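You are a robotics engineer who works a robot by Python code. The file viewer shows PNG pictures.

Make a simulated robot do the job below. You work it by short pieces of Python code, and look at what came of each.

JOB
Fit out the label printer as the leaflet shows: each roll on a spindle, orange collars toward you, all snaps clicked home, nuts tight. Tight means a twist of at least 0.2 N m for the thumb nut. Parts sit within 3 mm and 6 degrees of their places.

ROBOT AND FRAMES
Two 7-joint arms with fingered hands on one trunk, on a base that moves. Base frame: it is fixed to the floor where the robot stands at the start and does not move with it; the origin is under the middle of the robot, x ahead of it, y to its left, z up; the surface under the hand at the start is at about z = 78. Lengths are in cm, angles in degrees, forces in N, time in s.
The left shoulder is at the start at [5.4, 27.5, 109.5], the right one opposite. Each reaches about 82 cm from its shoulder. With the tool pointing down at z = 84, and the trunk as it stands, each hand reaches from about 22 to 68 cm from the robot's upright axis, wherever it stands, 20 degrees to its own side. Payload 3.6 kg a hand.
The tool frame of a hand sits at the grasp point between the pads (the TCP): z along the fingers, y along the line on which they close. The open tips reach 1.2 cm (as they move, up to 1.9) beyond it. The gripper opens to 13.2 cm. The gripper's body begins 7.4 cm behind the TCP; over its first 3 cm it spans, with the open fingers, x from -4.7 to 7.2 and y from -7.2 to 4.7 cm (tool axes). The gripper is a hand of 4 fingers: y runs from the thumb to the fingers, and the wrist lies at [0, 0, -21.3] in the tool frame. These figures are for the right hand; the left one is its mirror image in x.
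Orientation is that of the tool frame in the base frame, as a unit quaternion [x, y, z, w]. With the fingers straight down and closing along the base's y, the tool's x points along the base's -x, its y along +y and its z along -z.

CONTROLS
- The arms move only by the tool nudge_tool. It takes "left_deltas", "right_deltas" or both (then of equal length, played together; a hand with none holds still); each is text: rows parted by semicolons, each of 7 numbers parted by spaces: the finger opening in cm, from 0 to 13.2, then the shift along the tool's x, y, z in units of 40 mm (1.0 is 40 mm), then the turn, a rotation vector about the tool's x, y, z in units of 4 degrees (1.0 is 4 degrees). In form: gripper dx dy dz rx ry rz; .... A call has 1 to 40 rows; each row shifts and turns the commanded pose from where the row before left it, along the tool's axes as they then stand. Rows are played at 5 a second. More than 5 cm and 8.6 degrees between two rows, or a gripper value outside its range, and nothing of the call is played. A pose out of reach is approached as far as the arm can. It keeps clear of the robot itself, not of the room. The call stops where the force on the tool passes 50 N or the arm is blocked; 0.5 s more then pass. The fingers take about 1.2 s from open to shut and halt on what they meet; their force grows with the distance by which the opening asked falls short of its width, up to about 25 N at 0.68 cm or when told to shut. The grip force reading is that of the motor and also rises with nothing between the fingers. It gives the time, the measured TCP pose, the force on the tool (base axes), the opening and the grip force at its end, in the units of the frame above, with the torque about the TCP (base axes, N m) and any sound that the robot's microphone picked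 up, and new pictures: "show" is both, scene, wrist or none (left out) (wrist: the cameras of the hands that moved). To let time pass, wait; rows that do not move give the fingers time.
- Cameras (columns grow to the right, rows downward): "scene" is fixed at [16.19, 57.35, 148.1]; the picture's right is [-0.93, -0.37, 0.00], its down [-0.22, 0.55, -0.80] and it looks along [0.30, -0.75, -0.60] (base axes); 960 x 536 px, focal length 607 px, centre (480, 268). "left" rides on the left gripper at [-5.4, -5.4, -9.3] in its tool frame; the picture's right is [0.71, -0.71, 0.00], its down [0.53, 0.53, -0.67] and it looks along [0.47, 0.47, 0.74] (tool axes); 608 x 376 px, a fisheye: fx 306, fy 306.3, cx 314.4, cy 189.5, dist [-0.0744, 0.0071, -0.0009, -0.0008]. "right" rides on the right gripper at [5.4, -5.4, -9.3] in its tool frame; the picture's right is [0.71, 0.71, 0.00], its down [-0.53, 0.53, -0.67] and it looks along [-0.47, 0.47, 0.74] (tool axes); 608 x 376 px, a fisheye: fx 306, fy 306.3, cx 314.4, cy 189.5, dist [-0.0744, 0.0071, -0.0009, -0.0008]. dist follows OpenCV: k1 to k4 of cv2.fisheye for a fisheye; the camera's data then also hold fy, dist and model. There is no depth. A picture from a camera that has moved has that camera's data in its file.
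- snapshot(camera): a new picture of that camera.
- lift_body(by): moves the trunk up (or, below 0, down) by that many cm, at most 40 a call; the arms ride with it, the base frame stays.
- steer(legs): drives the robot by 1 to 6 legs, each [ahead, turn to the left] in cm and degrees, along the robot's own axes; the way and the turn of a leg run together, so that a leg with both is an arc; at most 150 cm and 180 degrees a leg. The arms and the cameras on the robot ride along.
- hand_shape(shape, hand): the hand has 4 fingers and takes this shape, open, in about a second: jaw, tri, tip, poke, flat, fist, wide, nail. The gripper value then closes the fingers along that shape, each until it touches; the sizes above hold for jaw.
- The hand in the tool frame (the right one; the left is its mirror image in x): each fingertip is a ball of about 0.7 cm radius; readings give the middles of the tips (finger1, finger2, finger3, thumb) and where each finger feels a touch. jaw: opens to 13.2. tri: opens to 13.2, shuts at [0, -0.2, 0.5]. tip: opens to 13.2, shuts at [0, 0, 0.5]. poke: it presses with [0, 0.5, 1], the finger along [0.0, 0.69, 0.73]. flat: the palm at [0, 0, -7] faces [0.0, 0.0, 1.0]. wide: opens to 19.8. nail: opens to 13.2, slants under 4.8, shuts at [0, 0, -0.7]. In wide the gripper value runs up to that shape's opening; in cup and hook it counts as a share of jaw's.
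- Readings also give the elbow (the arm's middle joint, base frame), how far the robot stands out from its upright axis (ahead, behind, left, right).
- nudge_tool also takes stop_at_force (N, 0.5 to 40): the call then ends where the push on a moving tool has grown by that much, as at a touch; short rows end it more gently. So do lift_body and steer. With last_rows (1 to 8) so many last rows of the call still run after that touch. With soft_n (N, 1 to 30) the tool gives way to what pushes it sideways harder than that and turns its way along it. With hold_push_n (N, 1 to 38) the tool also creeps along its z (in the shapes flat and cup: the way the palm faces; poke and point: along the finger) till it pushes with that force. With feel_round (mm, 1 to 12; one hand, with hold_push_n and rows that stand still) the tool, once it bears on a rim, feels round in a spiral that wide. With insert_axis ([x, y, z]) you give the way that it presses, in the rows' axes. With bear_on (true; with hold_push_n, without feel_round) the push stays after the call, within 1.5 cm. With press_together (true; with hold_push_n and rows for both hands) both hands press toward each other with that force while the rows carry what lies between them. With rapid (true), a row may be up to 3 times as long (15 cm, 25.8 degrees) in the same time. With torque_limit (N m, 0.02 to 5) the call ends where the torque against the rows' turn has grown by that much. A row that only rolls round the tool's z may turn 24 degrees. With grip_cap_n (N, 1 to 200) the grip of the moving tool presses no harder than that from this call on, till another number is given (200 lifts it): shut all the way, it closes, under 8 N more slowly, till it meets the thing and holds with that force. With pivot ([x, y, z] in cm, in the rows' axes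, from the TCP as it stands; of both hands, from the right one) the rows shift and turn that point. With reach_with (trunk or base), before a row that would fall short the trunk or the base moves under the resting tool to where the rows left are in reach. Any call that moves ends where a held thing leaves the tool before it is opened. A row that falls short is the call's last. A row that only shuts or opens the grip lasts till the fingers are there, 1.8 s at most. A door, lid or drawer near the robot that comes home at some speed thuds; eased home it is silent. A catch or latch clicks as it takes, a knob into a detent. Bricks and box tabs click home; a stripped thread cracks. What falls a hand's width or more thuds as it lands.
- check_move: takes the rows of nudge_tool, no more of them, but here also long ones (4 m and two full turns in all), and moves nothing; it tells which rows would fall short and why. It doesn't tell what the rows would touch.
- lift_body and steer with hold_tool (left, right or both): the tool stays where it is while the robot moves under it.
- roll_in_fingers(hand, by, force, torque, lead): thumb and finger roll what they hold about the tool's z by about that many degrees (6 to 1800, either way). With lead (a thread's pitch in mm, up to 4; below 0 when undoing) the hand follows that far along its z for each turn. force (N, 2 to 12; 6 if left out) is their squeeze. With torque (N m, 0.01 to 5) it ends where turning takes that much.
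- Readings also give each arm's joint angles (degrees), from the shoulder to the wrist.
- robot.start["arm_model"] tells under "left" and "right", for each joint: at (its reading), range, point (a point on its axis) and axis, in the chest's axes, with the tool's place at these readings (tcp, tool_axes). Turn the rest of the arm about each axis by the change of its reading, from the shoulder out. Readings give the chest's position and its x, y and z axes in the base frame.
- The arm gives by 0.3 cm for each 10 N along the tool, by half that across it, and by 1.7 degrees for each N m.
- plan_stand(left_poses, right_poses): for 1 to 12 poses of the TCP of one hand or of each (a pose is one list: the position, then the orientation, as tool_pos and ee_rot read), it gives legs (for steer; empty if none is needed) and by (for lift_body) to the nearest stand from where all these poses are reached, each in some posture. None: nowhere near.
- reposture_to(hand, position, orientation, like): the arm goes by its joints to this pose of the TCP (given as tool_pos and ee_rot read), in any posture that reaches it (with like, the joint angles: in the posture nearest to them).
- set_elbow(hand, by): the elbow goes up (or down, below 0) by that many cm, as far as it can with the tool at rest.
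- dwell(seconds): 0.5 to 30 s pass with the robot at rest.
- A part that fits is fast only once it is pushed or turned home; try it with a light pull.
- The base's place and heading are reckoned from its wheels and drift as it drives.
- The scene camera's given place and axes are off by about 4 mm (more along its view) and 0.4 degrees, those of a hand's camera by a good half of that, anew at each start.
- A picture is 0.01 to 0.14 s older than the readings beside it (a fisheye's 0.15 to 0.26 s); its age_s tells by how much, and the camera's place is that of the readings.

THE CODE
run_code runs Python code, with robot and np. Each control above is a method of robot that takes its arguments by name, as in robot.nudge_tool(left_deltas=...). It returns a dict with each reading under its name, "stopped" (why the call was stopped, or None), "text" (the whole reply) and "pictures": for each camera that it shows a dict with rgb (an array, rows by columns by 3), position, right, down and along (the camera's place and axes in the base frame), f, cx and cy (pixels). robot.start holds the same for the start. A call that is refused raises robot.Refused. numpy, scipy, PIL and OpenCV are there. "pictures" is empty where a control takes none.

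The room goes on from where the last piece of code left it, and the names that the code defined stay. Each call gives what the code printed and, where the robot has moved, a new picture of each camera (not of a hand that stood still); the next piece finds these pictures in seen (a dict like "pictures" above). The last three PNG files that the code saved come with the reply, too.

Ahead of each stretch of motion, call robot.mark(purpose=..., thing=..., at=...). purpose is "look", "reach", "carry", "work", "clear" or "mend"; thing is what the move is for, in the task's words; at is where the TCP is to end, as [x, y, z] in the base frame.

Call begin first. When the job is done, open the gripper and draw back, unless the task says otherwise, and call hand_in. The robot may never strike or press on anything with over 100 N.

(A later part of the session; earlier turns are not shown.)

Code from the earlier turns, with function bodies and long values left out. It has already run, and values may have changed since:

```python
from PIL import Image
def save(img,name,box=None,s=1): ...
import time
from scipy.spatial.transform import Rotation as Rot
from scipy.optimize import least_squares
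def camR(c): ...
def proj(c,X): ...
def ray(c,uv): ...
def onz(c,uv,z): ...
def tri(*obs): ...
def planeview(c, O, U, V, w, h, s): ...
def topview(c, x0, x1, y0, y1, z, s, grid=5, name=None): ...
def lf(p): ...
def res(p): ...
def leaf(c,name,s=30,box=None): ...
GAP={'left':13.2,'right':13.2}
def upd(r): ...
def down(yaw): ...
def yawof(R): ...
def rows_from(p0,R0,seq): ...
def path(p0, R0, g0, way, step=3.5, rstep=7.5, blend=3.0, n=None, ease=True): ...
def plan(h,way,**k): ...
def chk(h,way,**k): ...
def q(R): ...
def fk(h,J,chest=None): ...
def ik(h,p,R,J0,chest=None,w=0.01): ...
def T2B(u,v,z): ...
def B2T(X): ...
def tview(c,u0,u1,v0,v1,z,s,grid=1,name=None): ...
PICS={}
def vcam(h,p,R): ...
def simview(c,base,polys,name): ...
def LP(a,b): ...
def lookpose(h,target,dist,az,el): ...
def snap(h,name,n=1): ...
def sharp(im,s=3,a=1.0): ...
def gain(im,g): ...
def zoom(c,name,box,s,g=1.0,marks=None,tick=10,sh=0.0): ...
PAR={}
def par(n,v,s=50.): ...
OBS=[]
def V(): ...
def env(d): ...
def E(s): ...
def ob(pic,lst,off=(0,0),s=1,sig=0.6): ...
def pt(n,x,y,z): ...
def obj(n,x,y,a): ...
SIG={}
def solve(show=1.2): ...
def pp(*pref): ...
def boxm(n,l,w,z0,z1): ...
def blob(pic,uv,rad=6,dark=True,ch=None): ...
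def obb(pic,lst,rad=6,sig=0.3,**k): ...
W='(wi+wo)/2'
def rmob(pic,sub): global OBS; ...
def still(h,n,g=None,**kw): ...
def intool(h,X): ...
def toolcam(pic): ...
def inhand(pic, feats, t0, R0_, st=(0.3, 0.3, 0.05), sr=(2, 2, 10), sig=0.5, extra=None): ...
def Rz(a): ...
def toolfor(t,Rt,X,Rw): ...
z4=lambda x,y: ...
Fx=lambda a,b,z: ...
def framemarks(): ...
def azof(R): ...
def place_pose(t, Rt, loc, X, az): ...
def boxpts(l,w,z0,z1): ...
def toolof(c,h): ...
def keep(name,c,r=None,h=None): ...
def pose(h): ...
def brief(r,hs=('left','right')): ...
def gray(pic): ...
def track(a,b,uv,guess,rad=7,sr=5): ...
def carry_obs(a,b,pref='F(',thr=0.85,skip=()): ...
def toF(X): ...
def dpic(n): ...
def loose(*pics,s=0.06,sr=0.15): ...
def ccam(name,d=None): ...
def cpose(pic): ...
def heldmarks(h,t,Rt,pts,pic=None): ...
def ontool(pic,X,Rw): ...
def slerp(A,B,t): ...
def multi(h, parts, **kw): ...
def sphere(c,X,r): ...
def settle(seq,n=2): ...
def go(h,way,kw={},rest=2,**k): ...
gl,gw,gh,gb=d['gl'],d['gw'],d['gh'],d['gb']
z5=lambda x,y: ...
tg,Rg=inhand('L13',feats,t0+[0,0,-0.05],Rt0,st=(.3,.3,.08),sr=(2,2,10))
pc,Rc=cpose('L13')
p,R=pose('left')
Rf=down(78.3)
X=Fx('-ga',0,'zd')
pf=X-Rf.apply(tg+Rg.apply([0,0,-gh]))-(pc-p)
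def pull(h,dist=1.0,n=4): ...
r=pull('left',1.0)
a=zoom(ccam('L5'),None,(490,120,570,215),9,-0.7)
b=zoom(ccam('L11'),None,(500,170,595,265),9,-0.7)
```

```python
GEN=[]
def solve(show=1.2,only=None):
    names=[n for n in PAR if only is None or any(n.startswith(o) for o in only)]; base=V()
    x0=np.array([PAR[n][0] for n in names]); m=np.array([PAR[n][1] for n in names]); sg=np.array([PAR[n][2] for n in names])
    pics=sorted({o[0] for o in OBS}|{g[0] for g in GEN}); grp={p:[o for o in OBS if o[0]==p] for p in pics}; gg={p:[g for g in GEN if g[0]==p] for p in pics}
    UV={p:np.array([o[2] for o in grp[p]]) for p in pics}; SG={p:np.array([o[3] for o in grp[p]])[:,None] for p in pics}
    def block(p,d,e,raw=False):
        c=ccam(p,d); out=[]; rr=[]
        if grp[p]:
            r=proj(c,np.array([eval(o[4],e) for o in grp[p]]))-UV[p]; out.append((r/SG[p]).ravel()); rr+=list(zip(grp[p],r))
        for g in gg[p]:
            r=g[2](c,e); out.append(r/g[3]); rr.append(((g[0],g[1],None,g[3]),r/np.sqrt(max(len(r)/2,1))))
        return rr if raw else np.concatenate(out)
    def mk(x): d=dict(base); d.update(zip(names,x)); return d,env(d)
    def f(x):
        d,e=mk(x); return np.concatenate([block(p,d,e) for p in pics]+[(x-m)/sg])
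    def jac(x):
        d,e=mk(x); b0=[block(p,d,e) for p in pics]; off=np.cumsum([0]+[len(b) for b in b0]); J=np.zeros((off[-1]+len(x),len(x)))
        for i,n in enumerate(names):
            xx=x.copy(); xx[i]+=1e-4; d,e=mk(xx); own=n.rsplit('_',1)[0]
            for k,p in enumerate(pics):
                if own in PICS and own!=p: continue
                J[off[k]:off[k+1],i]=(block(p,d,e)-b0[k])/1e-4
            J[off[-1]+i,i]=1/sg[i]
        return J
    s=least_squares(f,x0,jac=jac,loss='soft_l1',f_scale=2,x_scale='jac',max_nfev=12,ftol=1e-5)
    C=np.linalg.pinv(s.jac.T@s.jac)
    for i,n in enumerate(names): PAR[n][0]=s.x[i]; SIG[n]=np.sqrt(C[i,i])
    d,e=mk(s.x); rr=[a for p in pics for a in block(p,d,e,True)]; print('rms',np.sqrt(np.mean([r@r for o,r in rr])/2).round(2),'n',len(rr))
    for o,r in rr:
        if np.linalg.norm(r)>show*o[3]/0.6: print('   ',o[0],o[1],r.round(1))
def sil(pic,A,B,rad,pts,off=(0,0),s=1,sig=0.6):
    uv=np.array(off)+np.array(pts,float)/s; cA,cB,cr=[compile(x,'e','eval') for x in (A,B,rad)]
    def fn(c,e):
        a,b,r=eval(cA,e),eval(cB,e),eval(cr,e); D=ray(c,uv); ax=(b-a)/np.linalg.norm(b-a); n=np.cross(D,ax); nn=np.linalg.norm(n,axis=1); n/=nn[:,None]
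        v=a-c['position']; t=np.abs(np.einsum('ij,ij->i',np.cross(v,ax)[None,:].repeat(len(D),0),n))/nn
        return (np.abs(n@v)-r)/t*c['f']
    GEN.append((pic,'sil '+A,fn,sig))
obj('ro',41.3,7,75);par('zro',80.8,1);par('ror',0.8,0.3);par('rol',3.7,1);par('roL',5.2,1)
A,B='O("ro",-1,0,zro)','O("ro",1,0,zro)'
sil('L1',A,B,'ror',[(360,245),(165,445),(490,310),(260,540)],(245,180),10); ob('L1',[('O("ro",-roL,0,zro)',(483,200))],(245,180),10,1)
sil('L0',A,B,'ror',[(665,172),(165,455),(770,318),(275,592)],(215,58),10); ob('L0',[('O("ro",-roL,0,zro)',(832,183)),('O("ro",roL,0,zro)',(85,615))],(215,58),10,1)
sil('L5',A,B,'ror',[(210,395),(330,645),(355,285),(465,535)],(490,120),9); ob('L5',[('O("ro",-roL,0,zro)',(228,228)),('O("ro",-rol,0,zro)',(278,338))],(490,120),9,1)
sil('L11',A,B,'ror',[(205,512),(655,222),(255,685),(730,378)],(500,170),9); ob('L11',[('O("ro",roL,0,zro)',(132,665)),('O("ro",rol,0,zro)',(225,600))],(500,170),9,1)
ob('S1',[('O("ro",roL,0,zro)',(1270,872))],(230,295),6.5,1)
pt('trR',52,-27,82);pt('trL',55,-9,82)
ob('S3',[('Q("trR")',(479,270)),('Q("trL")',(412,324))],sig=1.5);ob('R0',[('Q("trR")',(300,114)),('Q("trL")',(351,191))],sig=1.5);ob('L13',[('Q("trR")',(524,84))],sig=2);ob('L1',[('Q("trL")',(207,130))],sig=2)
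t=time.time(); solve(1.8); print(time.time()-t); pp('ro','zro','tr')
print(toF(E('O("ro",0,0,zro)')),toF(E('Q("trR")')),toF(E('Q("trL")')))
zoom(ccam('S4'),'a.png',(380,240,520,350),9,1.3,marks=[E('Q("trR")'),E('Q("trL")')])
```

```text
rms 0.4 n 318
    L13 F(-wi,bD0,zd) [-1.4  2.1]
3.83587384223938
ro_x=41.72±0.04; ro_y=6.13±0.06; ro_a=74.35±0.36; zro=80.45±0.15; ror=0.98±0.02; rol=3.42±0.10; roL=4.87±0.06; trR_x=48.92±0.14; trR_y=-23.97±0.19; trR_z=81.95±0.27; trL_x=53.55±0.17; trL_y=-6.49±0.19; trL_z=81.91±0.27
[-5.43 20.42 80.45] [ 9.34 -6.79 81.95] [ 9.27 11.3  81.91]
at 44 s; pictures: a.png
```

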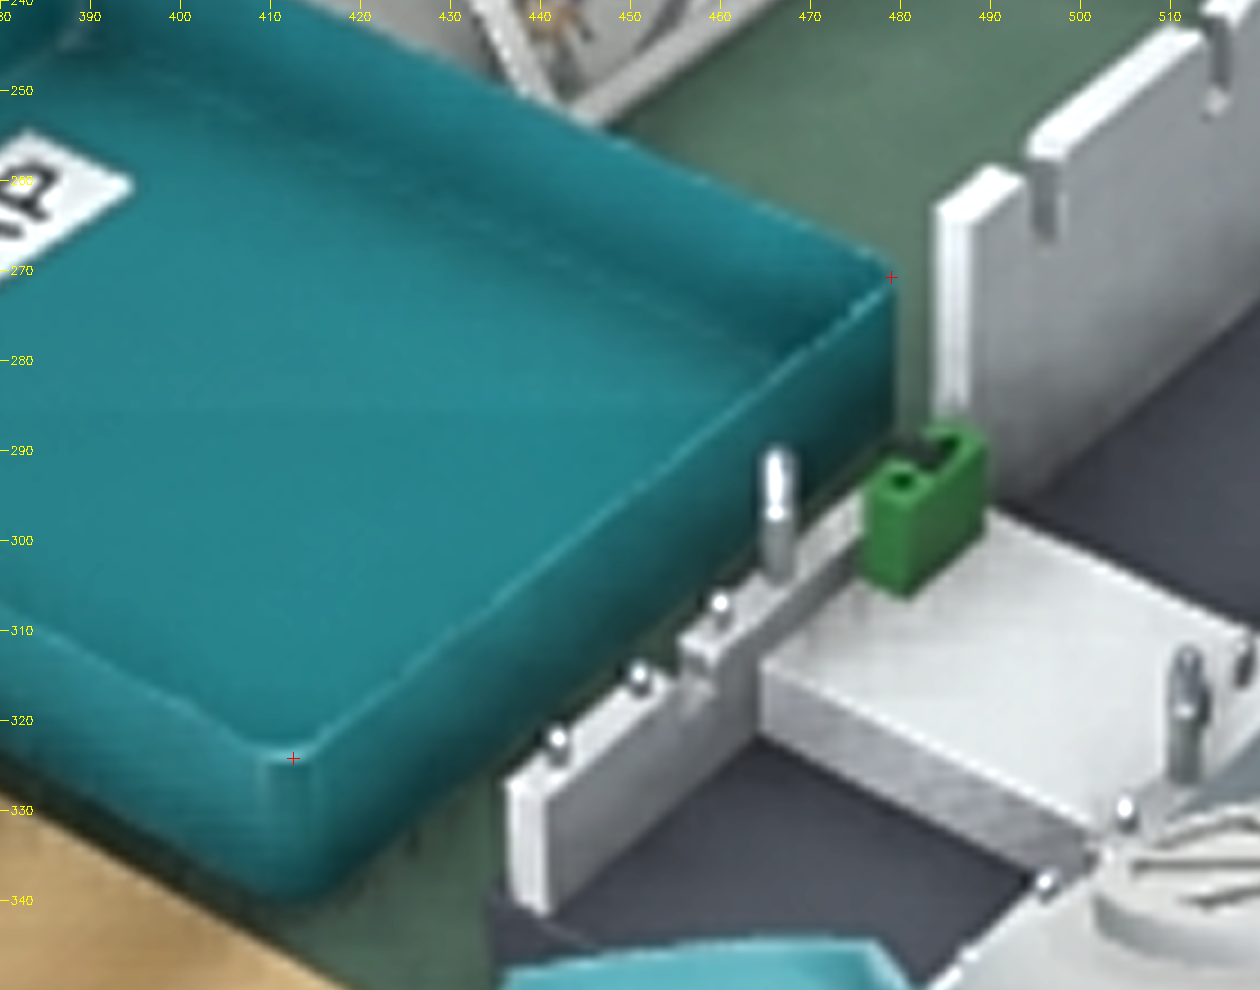

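```python
d=V(); p,R=pose('left'); FU=Rz(d['fa']).apply([1,0,0]); FV=Rz(d['fa']).apply([0,1,0])
g=E('O("ro",0.7,0,zro)'); Rr=down(d['ro_a'])
robot.mark(purpose='clear',thing='green guide',at=(p+[0,0,4]).round(1).tolist())
r=multi('left',[[(p,R,2.2)],path(p,R,2.2,[(p+[0,0,1.5],R),(p+[0,0,4.2]+FU*0.6+FV*0.8,R)],step=2.0,ease=False)])
p,R=pose('left')
robot.mark(purpose='reach',thing='platen roller',at=(g+[0,0,0.5]).round(1).tolist())
r=go('left',[(p+FV*5+FU*0.3+[0,0,1.5],R,3.3),(g+[0,0,8.5]-FV*3,Rr,3.3),(g+[0,0,5],Rr,3.3)],blend=4,step=3.2); print(r['left_fingertips'])
L15=snap('left','L15',8); loose('L15',s=0.05,sr=0.12)
def cylmarks(c,A,B,r,ends=True):
    ax=(B-A)/np.linalg.norm(B-A); v=c['position']-A; v=v-ax*(v@ax); D=np.linalg.norm(v); v/=D; n=np.cross(ax,v); cs=min(r/D,1); sn=np.sqrt(1-cs*cs)
    t=np.linspace(0,2*np.pi,25)[:,None]; m=[np.array([A+r*(cs*v+s*sn*n),B+r*(cs*v+s*sn*n)]) for s in (1,-1)]
    return m+([X+r*(np.cos(t)*v+np.sin(t)*n) for X in (A,B)] if ends else [])
c=ccam('L15')
zoom(c,'a.png',(200,10,440,230),6,-0.7,marks=cylmarks(c,E('O("ro",-rol,0,zro)'),E('O("ro",rol,0,zro)'),d['ror'])+cylmarks(c,E('O("ro",-roL,0,zro)'),E('O("ro",roL,0,zro)'),0.3))
```

```text
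t 46.5 stopped: None
  left [39.16, -13.47, 88.79] yaw 78.30 z [0.002, 0.006, -1.0] F [-0.3, 0.1, -0.3] T [0.01, 0.04, -0.02] gap 2.25 grip 0.0 J [89.8, 24.9, -70.0, 109.1, -90.3, 93.0, 113.5]
t 48.9 stopped: None
  left [41.9, 6.77, 85.41] yaw 74.25 z [-0.0, -0.004, -1.0] F [-0.3, 0.1, -0.1] T [-0.01, 0.02, 0.0] gap 3.47 grip 0.0 J [71.9, 61.8, -67.1, 143.9, -95.1, 89.3, 104.3]
[[-9.18, 0.04, -0.64], [0.03, 2.31, 0.51], [9.58, -0.01, -0.91], [-0.03, -2.29, 0.49]]
at 49 s; pictures: scene, left, a.png
```

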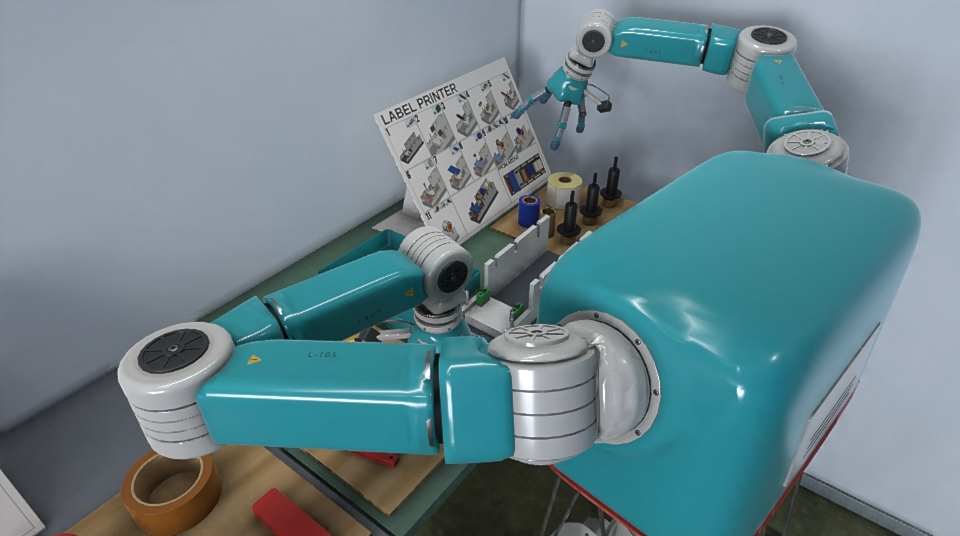

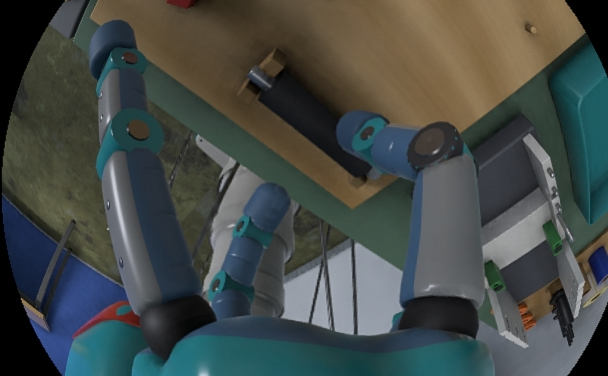

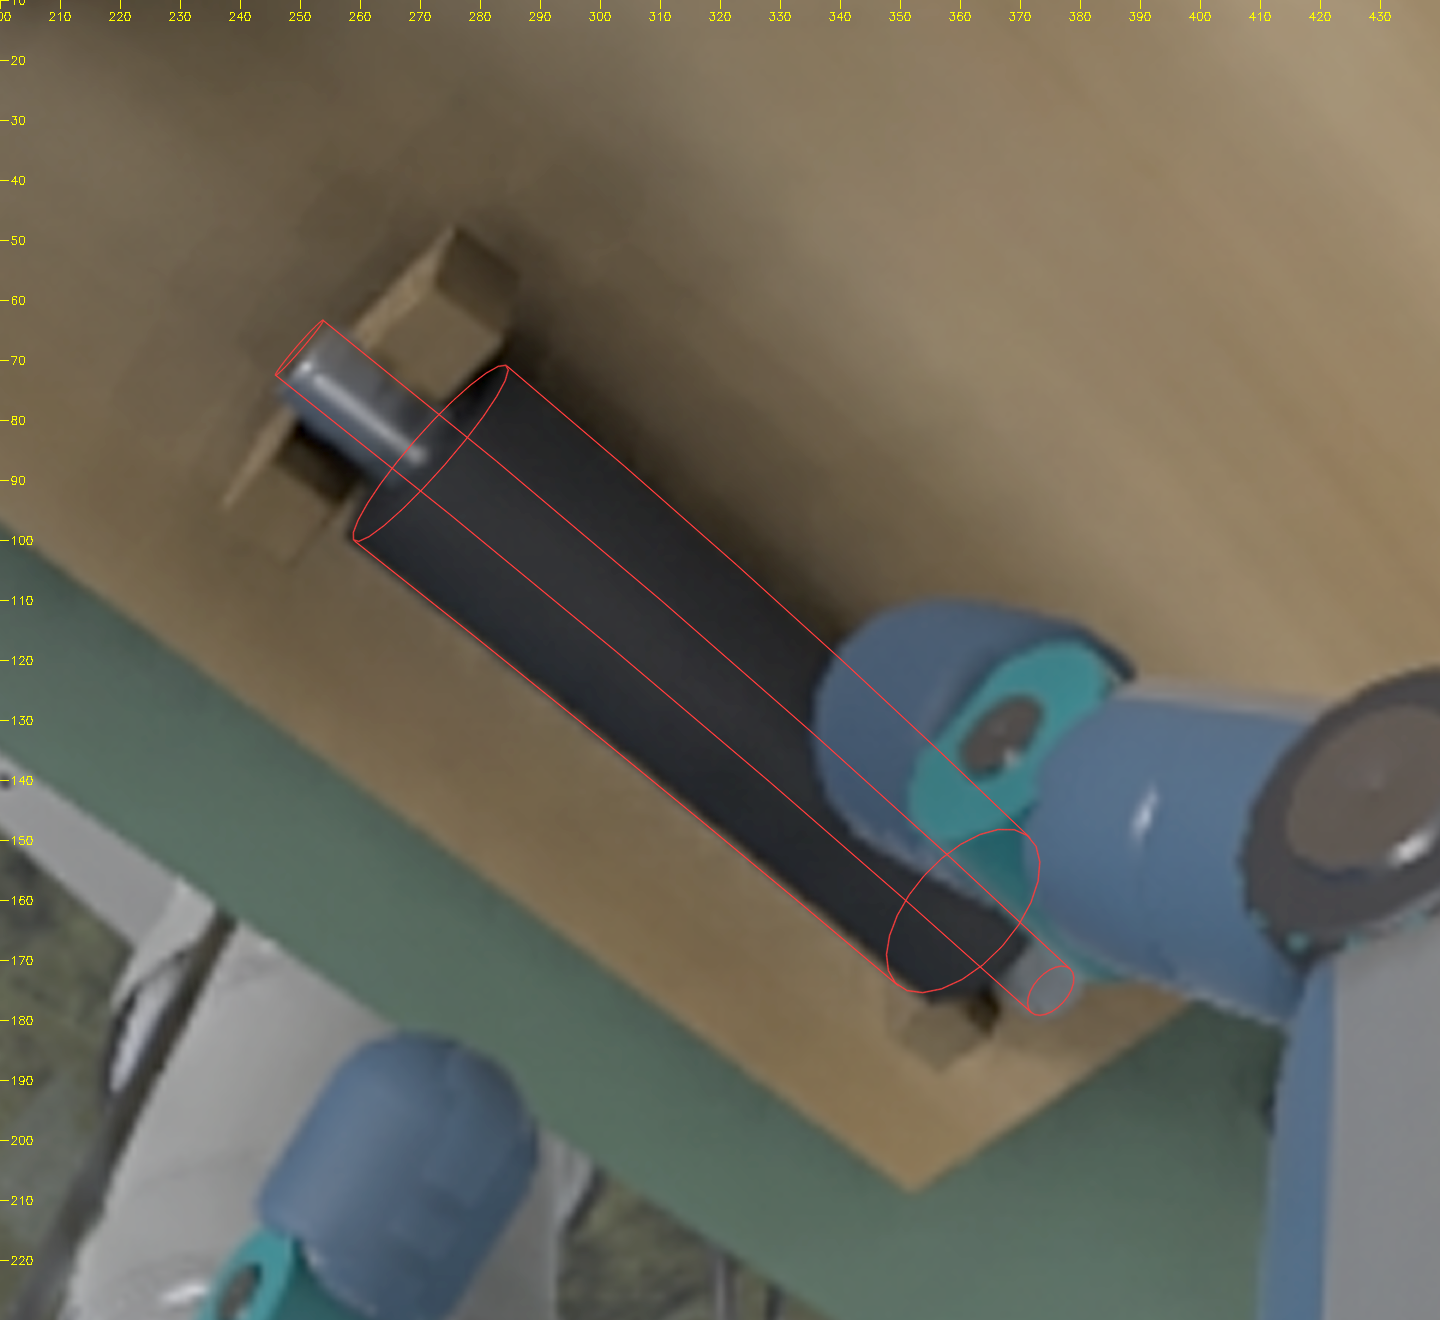

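```python
par('axr',0.38,0.1)
sil('L15',A,B,'ror',[(355,548),(600,745),(880,972),(515,372),(700,528),(825,640)],(200,10),6)
sil('L15',A,B,'axr',[(278,392),(360,462),(335,325),(420,392)],(200,10),6)
ob('L15',[('O("ro",rol,0,zro)',(426,452)),('O("ro",roL,0,zro)',(300,355)),('O("ro",-roL,0,zro)',(1055,992))],(200,10),6,0.8)
solve(1.8); pp('ro','zro','axr','L15'); d=V()
pc,Rc=cpose('L15'); p,R=pose('left')
Rr=down(d['ro_a']); tgt=E('O("ro",0.7,0,zro)')+[0,0,0.36]-(pc-p); print(tgt)
chk('left',[(tgt,Rr)])
r=go('left',[(tgt,Rr)],step=1.6,kw=dict(stop_at_force=4),rest=0)
if not r['stopped']:
    r=still('left',3,0,grip_cap_n=20); print(r['left_fingertips'])
L16=snap('left','L16',6); loose('L16',s=0.05,sr=0.12); c=ccam('L16')
zoom(c,'a.png',(180,50,420,260),6,-0.7,marks=cylmarks(c,E('O("ro",-rol,0,zro)'),E('O("ro",rol,0,zro)'),d['ror'])+cylmarks(c,E('O("ro",-roL,0,zro)'),E('O("ro",roL,0,zro)'),d['axr']))
```

```text
rms 0.4 n 323
    L13 F(-wi,bD0,zd) [-1.4  2.1]
ro_x=41.72±0.04; ro_y=6.11±0.04; ro_a=74.61±0.22; zro=80.47±0.14; ror=1.00±0.01; rol=3.46±0.05; roL=4.86±0.03; L15_dx=0.00±0.04; L15_wx=-0.00±0.12; L15_dy=0.01±0.04; L15_wy=0.00±0.12; L15_dz=-0.01±0.05; L15_wz=-0.03±0.12; axr=0.37±0.02
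[41.9   6.78 80.84]
every row is in reach
left fingertips at the last pose, as now bent (base frame): [[44.5, 15.7, 81.4], [39.8, 7.5, 80.3], [39.5, -2.4, 81.7], [44.3, 6.3, 80.3]]
t 51.2 stopped: None
  left [41.82, 6.68, 80.84] yaw 74.78 z [-0.003, -0.002, -1.0] F [0.7, 0.4, 0.0] T [0.03, 0.0, 0.0] gap 3.47 grip 0.1 J [66.0, 59.3, -72.0, 141.8, -105.0, 87.6, 104.0]
t 53.1 stopped: None
  left [41.82, 6.68, 80.83] yaw 74.79 z [-0.002, -0.002, -1.0] F [-0.15, 0.07, 0.17] T [-0.01, -0.01, 0.02] gap 1.78 grip 19.6 J [66.0, 59.3, -72.0, 141.9, -105.0, 87.6, 104.0]
  extra {'left_touch': [None, [0.05, 1.05, 0.23], None, [0.04, -0.89, 0.36]]}
[[-8.48, -0.07, -0.06], [0.08, 1.44, 0.42], [8.48, -0.02, -0.18], [-0.02, -1.31, 0.43]]
at 53 s; pictures: scene, left, a.png
```

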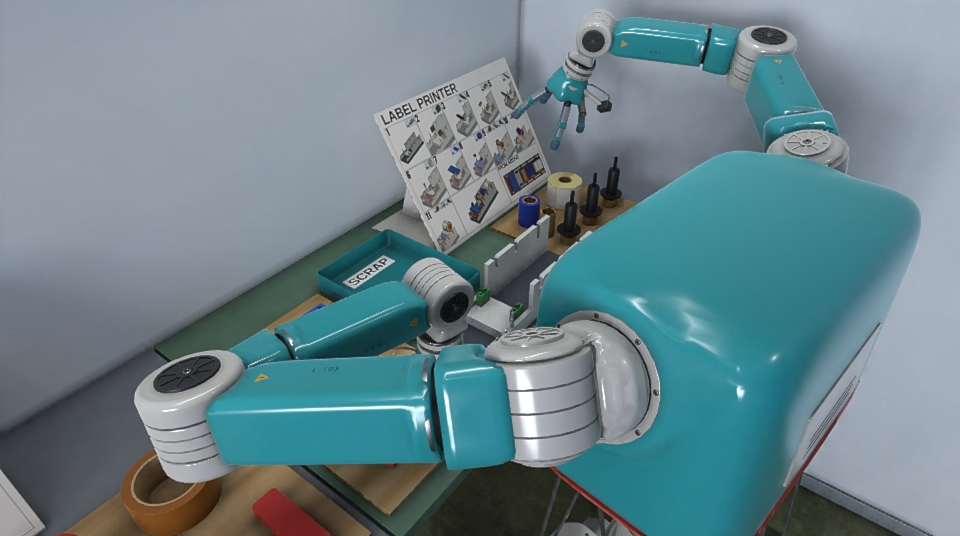

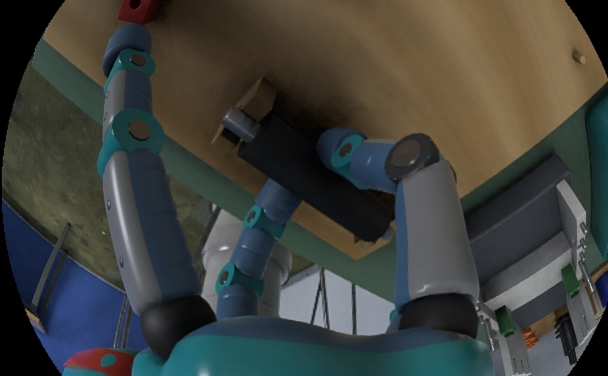

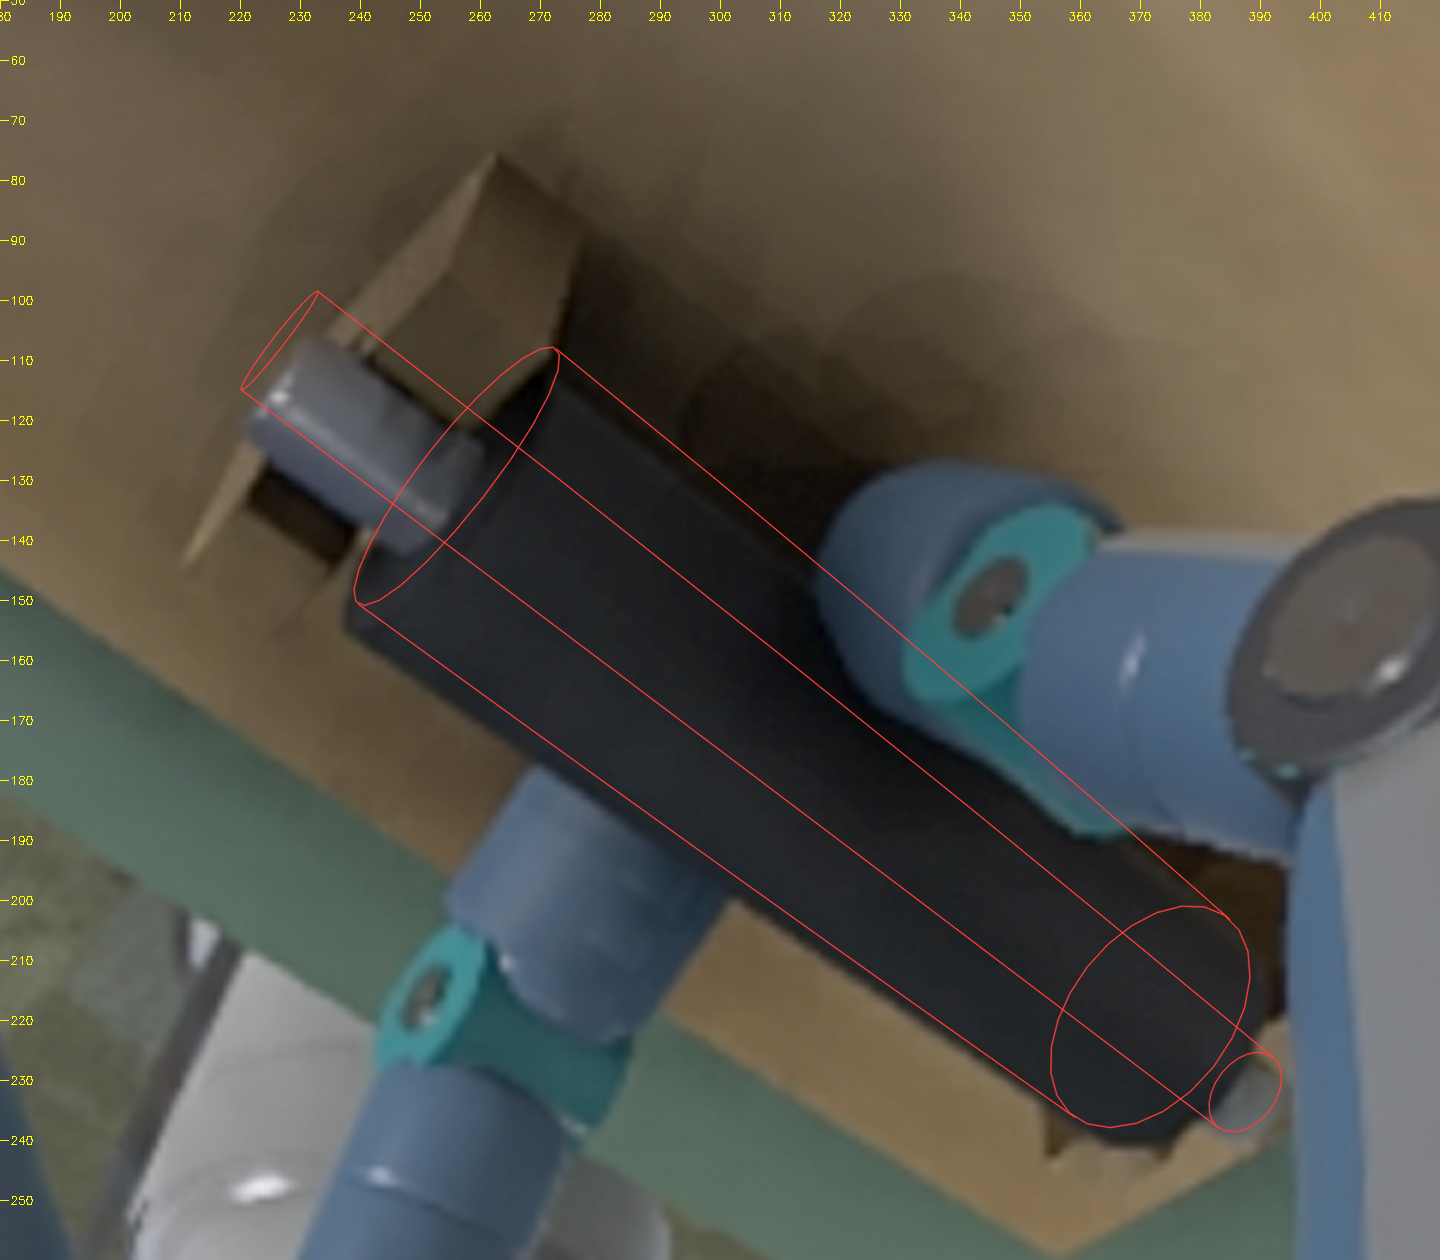

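```python
p,R=pose('left'); tr,Rtr=ontool('L16',E('O("ro",0,0,zro)')+[0,0,0.15],Rz(d['ro_a'])); print(tr)
bN=(d['bY0']+d['bY1'])/2
Rw=Rot.from_rotvec(FU*np.radians(-15))*Rz(d['fa'])
ph,Rh=toolfor(tr,Rtr,Fx(0,bN,85.3),Rw); print(ph,Rh.apply([0,0,1]))
way=[(p+[0,0,5.5],R),(ph+[0,0,3.5]+FV*4,slerp(R,Rh,0.8)),(ph,Rh)]
chk('left',way,blend=3)
robot.mark(purpose='carry',thing='platen roller',at=(ph-[0,0,2.7]).round(1).tolist())
r=go('left',way,blend=3,step=2.8); print(r['left_fingertips'])
L17=snap('left','L17',8); loose('L17',s=0.06,sr=0.15); c=ccam('L17')
H=lambda x: heldmarks('left',tr,Rtr,[x,0,0],'L17')
zoom(c,'a.png',(170,40,440,270),5.5,-0.7,marks=framemarks()+cylmarks(c,H(-d['rol']),H(d['rol']),d['ror'])+cylmarks(c,H(-d['roL']),H(d['roL']),d['axr']))
zoom(c,'b.png',(170,40,440,270),5.5,-0.7)
```

```text
[ 0.58 -0.05  0.21]
[43.78 -9.36 85.49] [-0.07 -0.25 -0.97]
every row is in reach
left fingertips at the last pose, as now bent (base frame): [[52.2, -11.4, 85.5], [44.3, -8.0, 84.7], [35.8, -7.0, 85.5], [43.6, -10.6, 85.3]]
t 57.0 stopped: None
  left [43.88, -9.28, 85.34] yaw -14.77 z [-0.069, -0.246, -0.967] F [-0.04, 0.0, -0.91] T [-0.03, -0.03, 0.02] gap 1.78 grip 20.3 J [77.1, 43.0, -68.6, 121.0, -99.2, 77.8, 11.5]
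  extra {'left_touch': [None, [0.02, 0.99, 0.34], None, [0.0, -0.9, 0.41]]}
[[-7.52, -0.02, 0.43], [0.08, 1.44, 0.42], [7.83, -0.02, 0.31], [-0.02, -1.31, 0.43]]
at 57 s; pictures: scene, left, a.png, b.png
```

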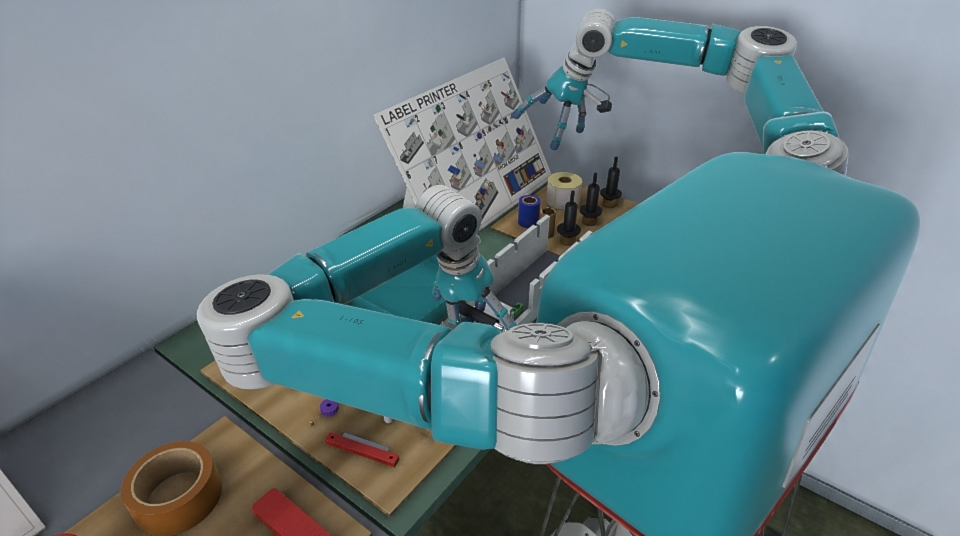

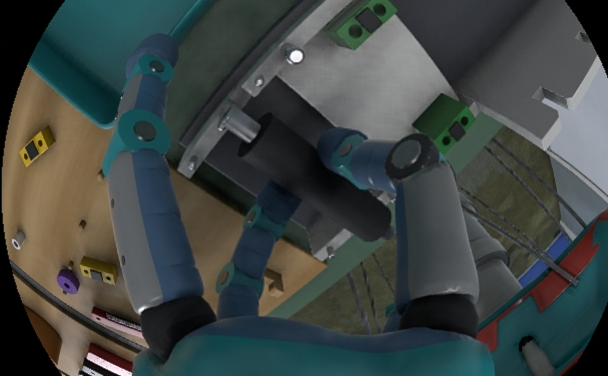

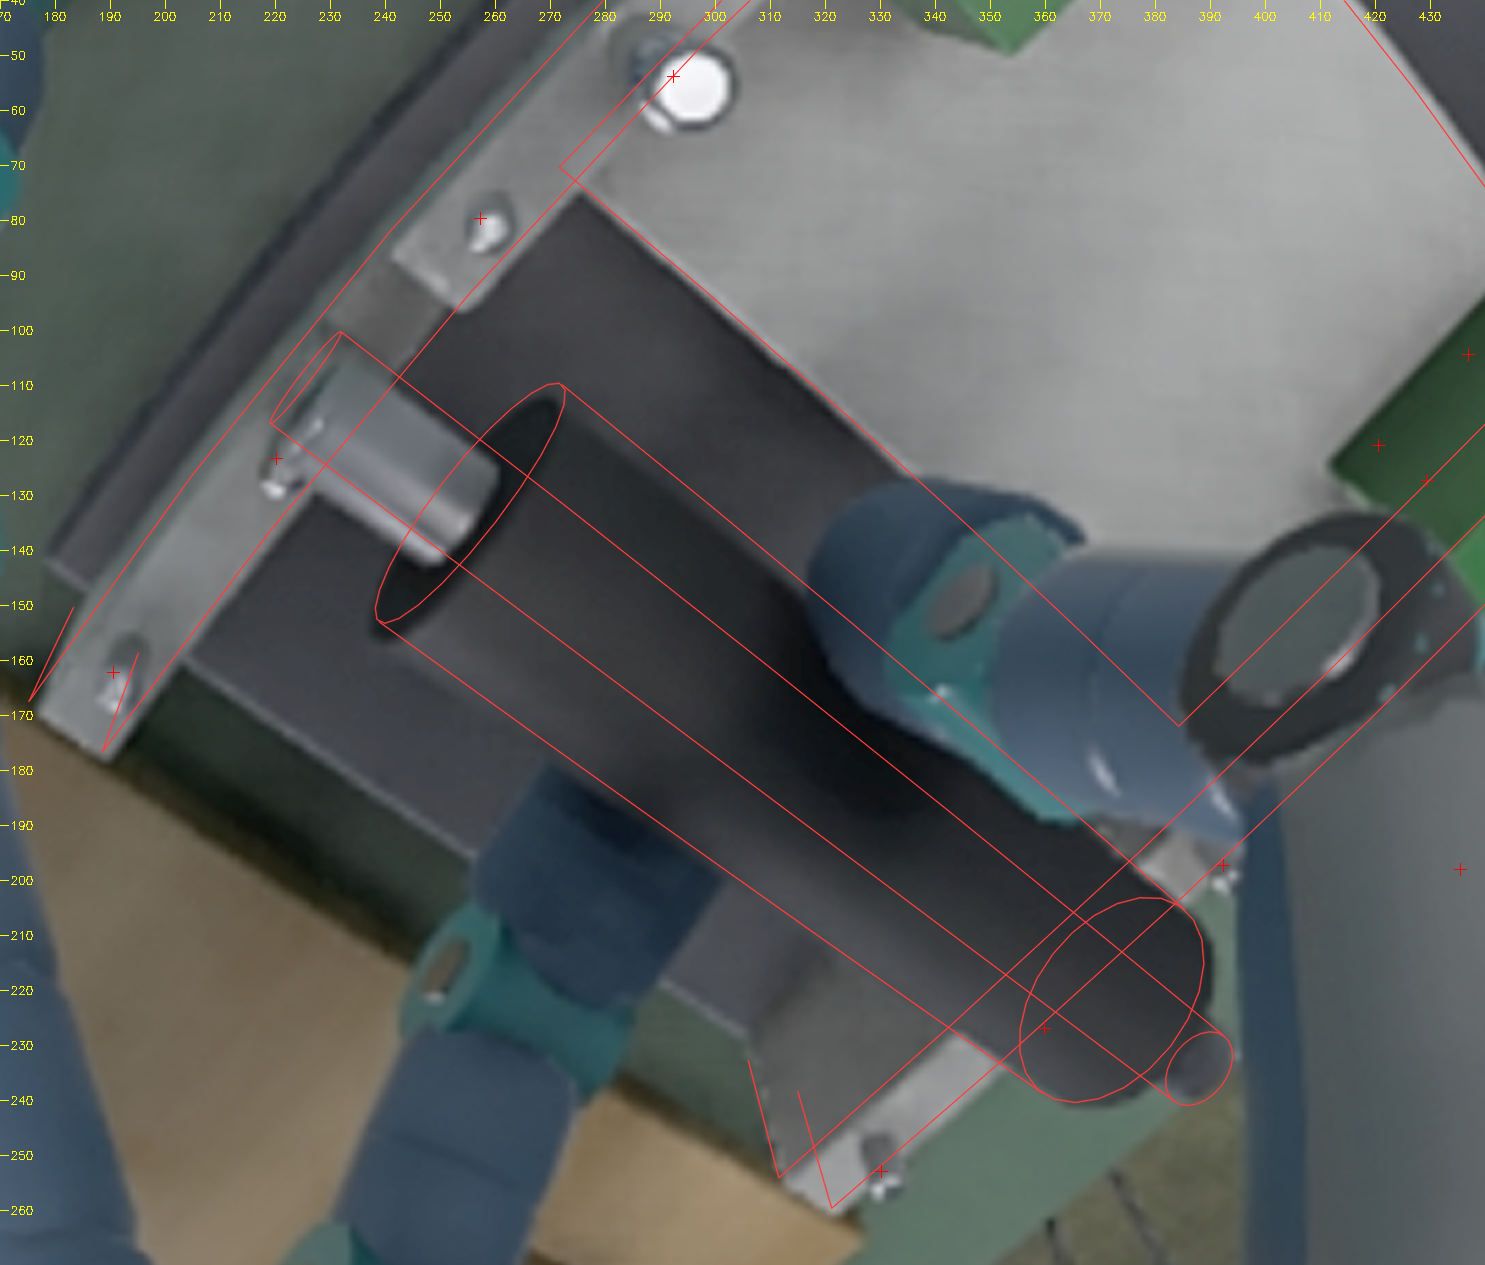

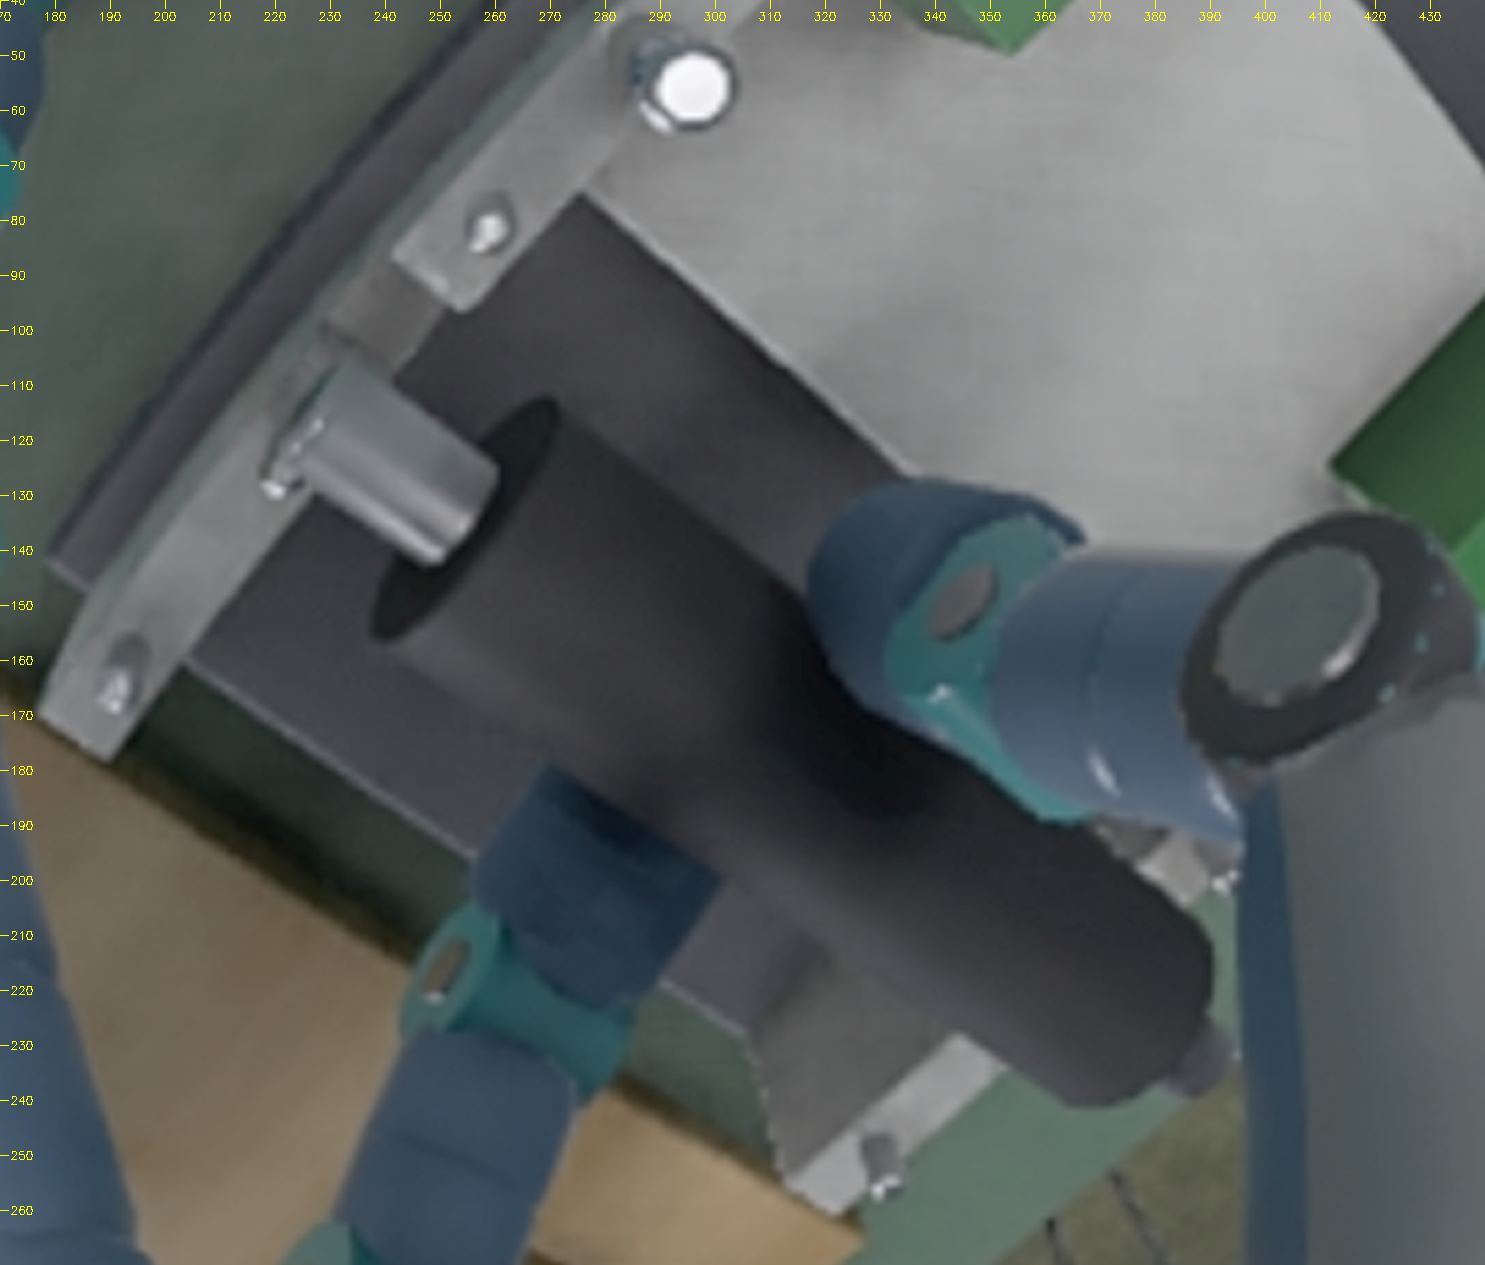

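```python
o=(170,40);s=5.5
ob('L17',[(f'F({W},bS,zS2)',(693,88)),(f'F({W},bY1,zwp)',(488,232)),(f'F({W},bR,zwp)',(116,688)),('F(wo,bF,zl)',(37,715)),('F(wi,bF,zl)',(107,763)),('F(-wi,bF,zl)',(783,1184)),('F(-wo,bF,zl)',(838,1218)),(f'F(-{W},bR,zwp)',(884,1180)),(f'F(-{W},bR,zl)',(880,1150)),('F(-ga+gw,gl,zd+gAz)',(1326,466)),('F(gAa-gw,gAb+gl,zd+gh+gAz)',(1009,57))],o,s)
solve(1.8); pp('L17','left','f'); d=V()
def r_sil(c,a,b,r,uv):
    D=ray(c,uv); ax=(b-a)/np.linalg.norm(b-a); n=np.cross(D,ax); nn=np.linalg.norm(n,axis=1); n/=nn[:,None]
    v=a-c['position']; t=np.abs(n@np.cross(v,ax))/nn
    return (np.abs(n@v)-r)/t*c['f']
def r_circ(c,X,ax,r,uv):
    a=np.cross(ax,[0.31,0.57,0.76]); a/=np.linalg.norm(a); b=np.cross(ax,a); t=np.linspace(0,2*np.pi,241)[:,None]
    Pp=proj(c,X+r*(np.cos(t)*a+np.sin(t)*b)); uv=np.atleast_2d(uv); out=[]; cen=Pp[:-1].mean(0)
    for u in uv:
        i=min(np.argmin(((Pp[:-1]+Pp[1:])/2-u).__pow__(2).sum(1)),239); e=Pp[i+1]-Pp[i]; n=np.array([e[1],-e[0]])/np.linalg.norm(e)
        if n@(Pp[i]-cen)<0: n=-n
        out.append(n@(u-Pp[i]))
    return np.array(out)
Z=lambda pts,o,s: np.array(o)+np.array(pts,float)/s
c=toolcam('L17')
def ex(t,R):
    ax=R.apply([1,0,0])
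    return np.concatenate([r_sil(c,t,t+ax,d['ror'],Z([(556,402),(780,578),(1095,825),(1185,908),(380,640),(550,765),(725,872),(960,1033),(1050,1097)],o,s)),
      r_sil(c,t,t+ax,d['axr'],Z([(400,388),(480,448),(330,492),(425,562)],o,s)),r_circ(c,t+ax*d['rol'],ax,d['ror'],Z([(556,440),(490,555),(420,625),(372,615),(490,432)],o,s)),r_circ(c,t-ax*d['rol'],ax,d['ror'],Z([(1213,975),(1095,1107),(1175,1065)],o,s))])/0.6
tr,Rtr=inhand('L17',[((d['roL'],0,0),Z((316,409),o,s),1.0),((-d['roL'],0,0),Z((1197,1062),o,s),1.0)],tr,Rtr,st=(.3,.2,.2),sr=(1,3,3),extra=ex); print(ex(tr,Rtr).round(1))
for x in (4.53,-4.53): print(toF(heldmarks('left',tr,Rtr,[x,0,0],'L17')))
c=ccam('L17'); print('notch',toF(onz(c,Z([(392,255),(462,312)],o,s),d['zl'])),'floor',toF(onz(c,Z([(327,320),(410,365),(375,272),(445,315)],o,s),d['zl']-0.7)),bN)
```

```text
rms 0.4 n 334
    L13 F(-wi,bD0,zd) [-1.4  2. ]
    L8 F(gAa,gAb+gb,zd+gh+gAz) [1.1 1.1]
left_tx=0.17±0.03; left_rx=-0.02±0.07; left_ty=-0.12±0.08; left_ry=0.03±0.08; left_tz=-0.05±0.09; left_rz=-0.05±0.08; fx=41.66±0.02; fy=-14.99±0.02; fa=-15.05±0.10; L17_dx=0.08±0.03; L17_wx=-0.00±0.14; L17_dy=-0.03±0.04; L17_wy=0.03±0.13; L17_dz=-0.09±0.03; L17_wz=0.03±0.09
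in hand t [ 0.6  -0.09  0.08] d [ 0.02 -0.04 -0.13] drot [ 0.   -1.22 -0.37] sig [0.02 0.02 0.04 1.   0.39 0.25] res [[-2.9, -2.4], [1.7, 1.1]]
[-1.8 -1.6  1.  -0.6 -0.6  1.4 -1.6 -0.8  0.2  2.   2.   0.6  1.  -0.6  0.5 -0.4  1.4  1.4  0.4  0.3  1.7]
[ 4.68  6.04 85.28]
[-4.38  5.91 85.12]
notch [[ 4.91  5.38 83.02]
 [ 4.19  5.39 83.02]] floor [[ 4.91  6.25 82.32]
 [ 4.12  6.13 82.32]
 [ 4.86  5.7  82.32]
 [ 4.17  5.62 82.32]] 5.882066238252427
at 57 s; pictures: none, as the robot has not moved
```

```python
def target_for(pic,h,t,Rt,X,Rw):
    # commanded target (reading frame) that puts the held part at X,Rw; relative to the corrected pose of pic
    pc,Rc=cpose(pic); p,R=pose(h); pt_,Rt_=toolfor(t,Rt,X,Rw)
    return p+(pt_-pc),Rt_*Rc.inv()*R
def align(a,b):
    a=a/np.linalg.norm(a); b=b/np.linalg.norm(b); n=np.cross(a,b); s=np.linalg.norm(n)
    return Rot.from_rotvec(n/s*np.arctan2(s,a@b)) if s>1e-9 else Rot.identity()
FU=Rz(d['fa']).apply([1,0,0]); FV=Rz(d['fa']).apply([0,1,0]); bN=(d['bY0']+d['bY1'])/2
Rn=cpose('L17')[1]*Rtr; Rw=align(Rn.apply([1,0,0]),FU)*Rn
pf,Rf=target_for('L17','left',tr,Rtr,Fx(0,bN,82.65),Rw); print(pf)
p,R=pose('left'); seq=[(pf+[0,0,z],Rf,0) for z in (2.2,1.6,1.1,0.8,0.55,0.3,0.1,-0.1,-0.3,-0.5)]
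r=multi('left',[seq],stop_at_force=3); print(pose('left')[0]-pf)
r=upd(robot.dwell(seconds=0.5))
L18=snap('left','L18',6); loose('L18',s=0.06,sr=0.15); c=ccam('L18')
zoom(c,'a.png',(140,40,440,310),5,-0.7); print(r['left_mean force'])
```

```text
[43.72 -9.33 82.78]
t 59.7 stopped: stopped in row 10 (left hand): the force on the tool changed by as much as was asked; the commanded pose now lies on the row's line, as far along as the tool got
  left [43.81, -9.32, 82.67] yaw -15.40 z [-0.084, -0.238, -0.968] F [-0.8, -2.0, 0.1] T [-0.02, -0.02, 0.05] gap 1.78 grip 20.2 J [74.6, 41.8, -70.7, 119.6, -101.7, 76.1, 9.7]
  extra {'left_touch': [None, [-0.04, 0.99, 0.29], None, [-0.01, -0.99, 0.43]], 'stopped in row 10 (left hand)': "the force on the tool changed by as much as was asked; the commanded pose now lies on the row's line, as far along as the tool got"}
[ 0.1   0.01 -0.11]
[-0.77, -2.24, 0.05]
at 60 s; pictures: scene, left, a.png
```

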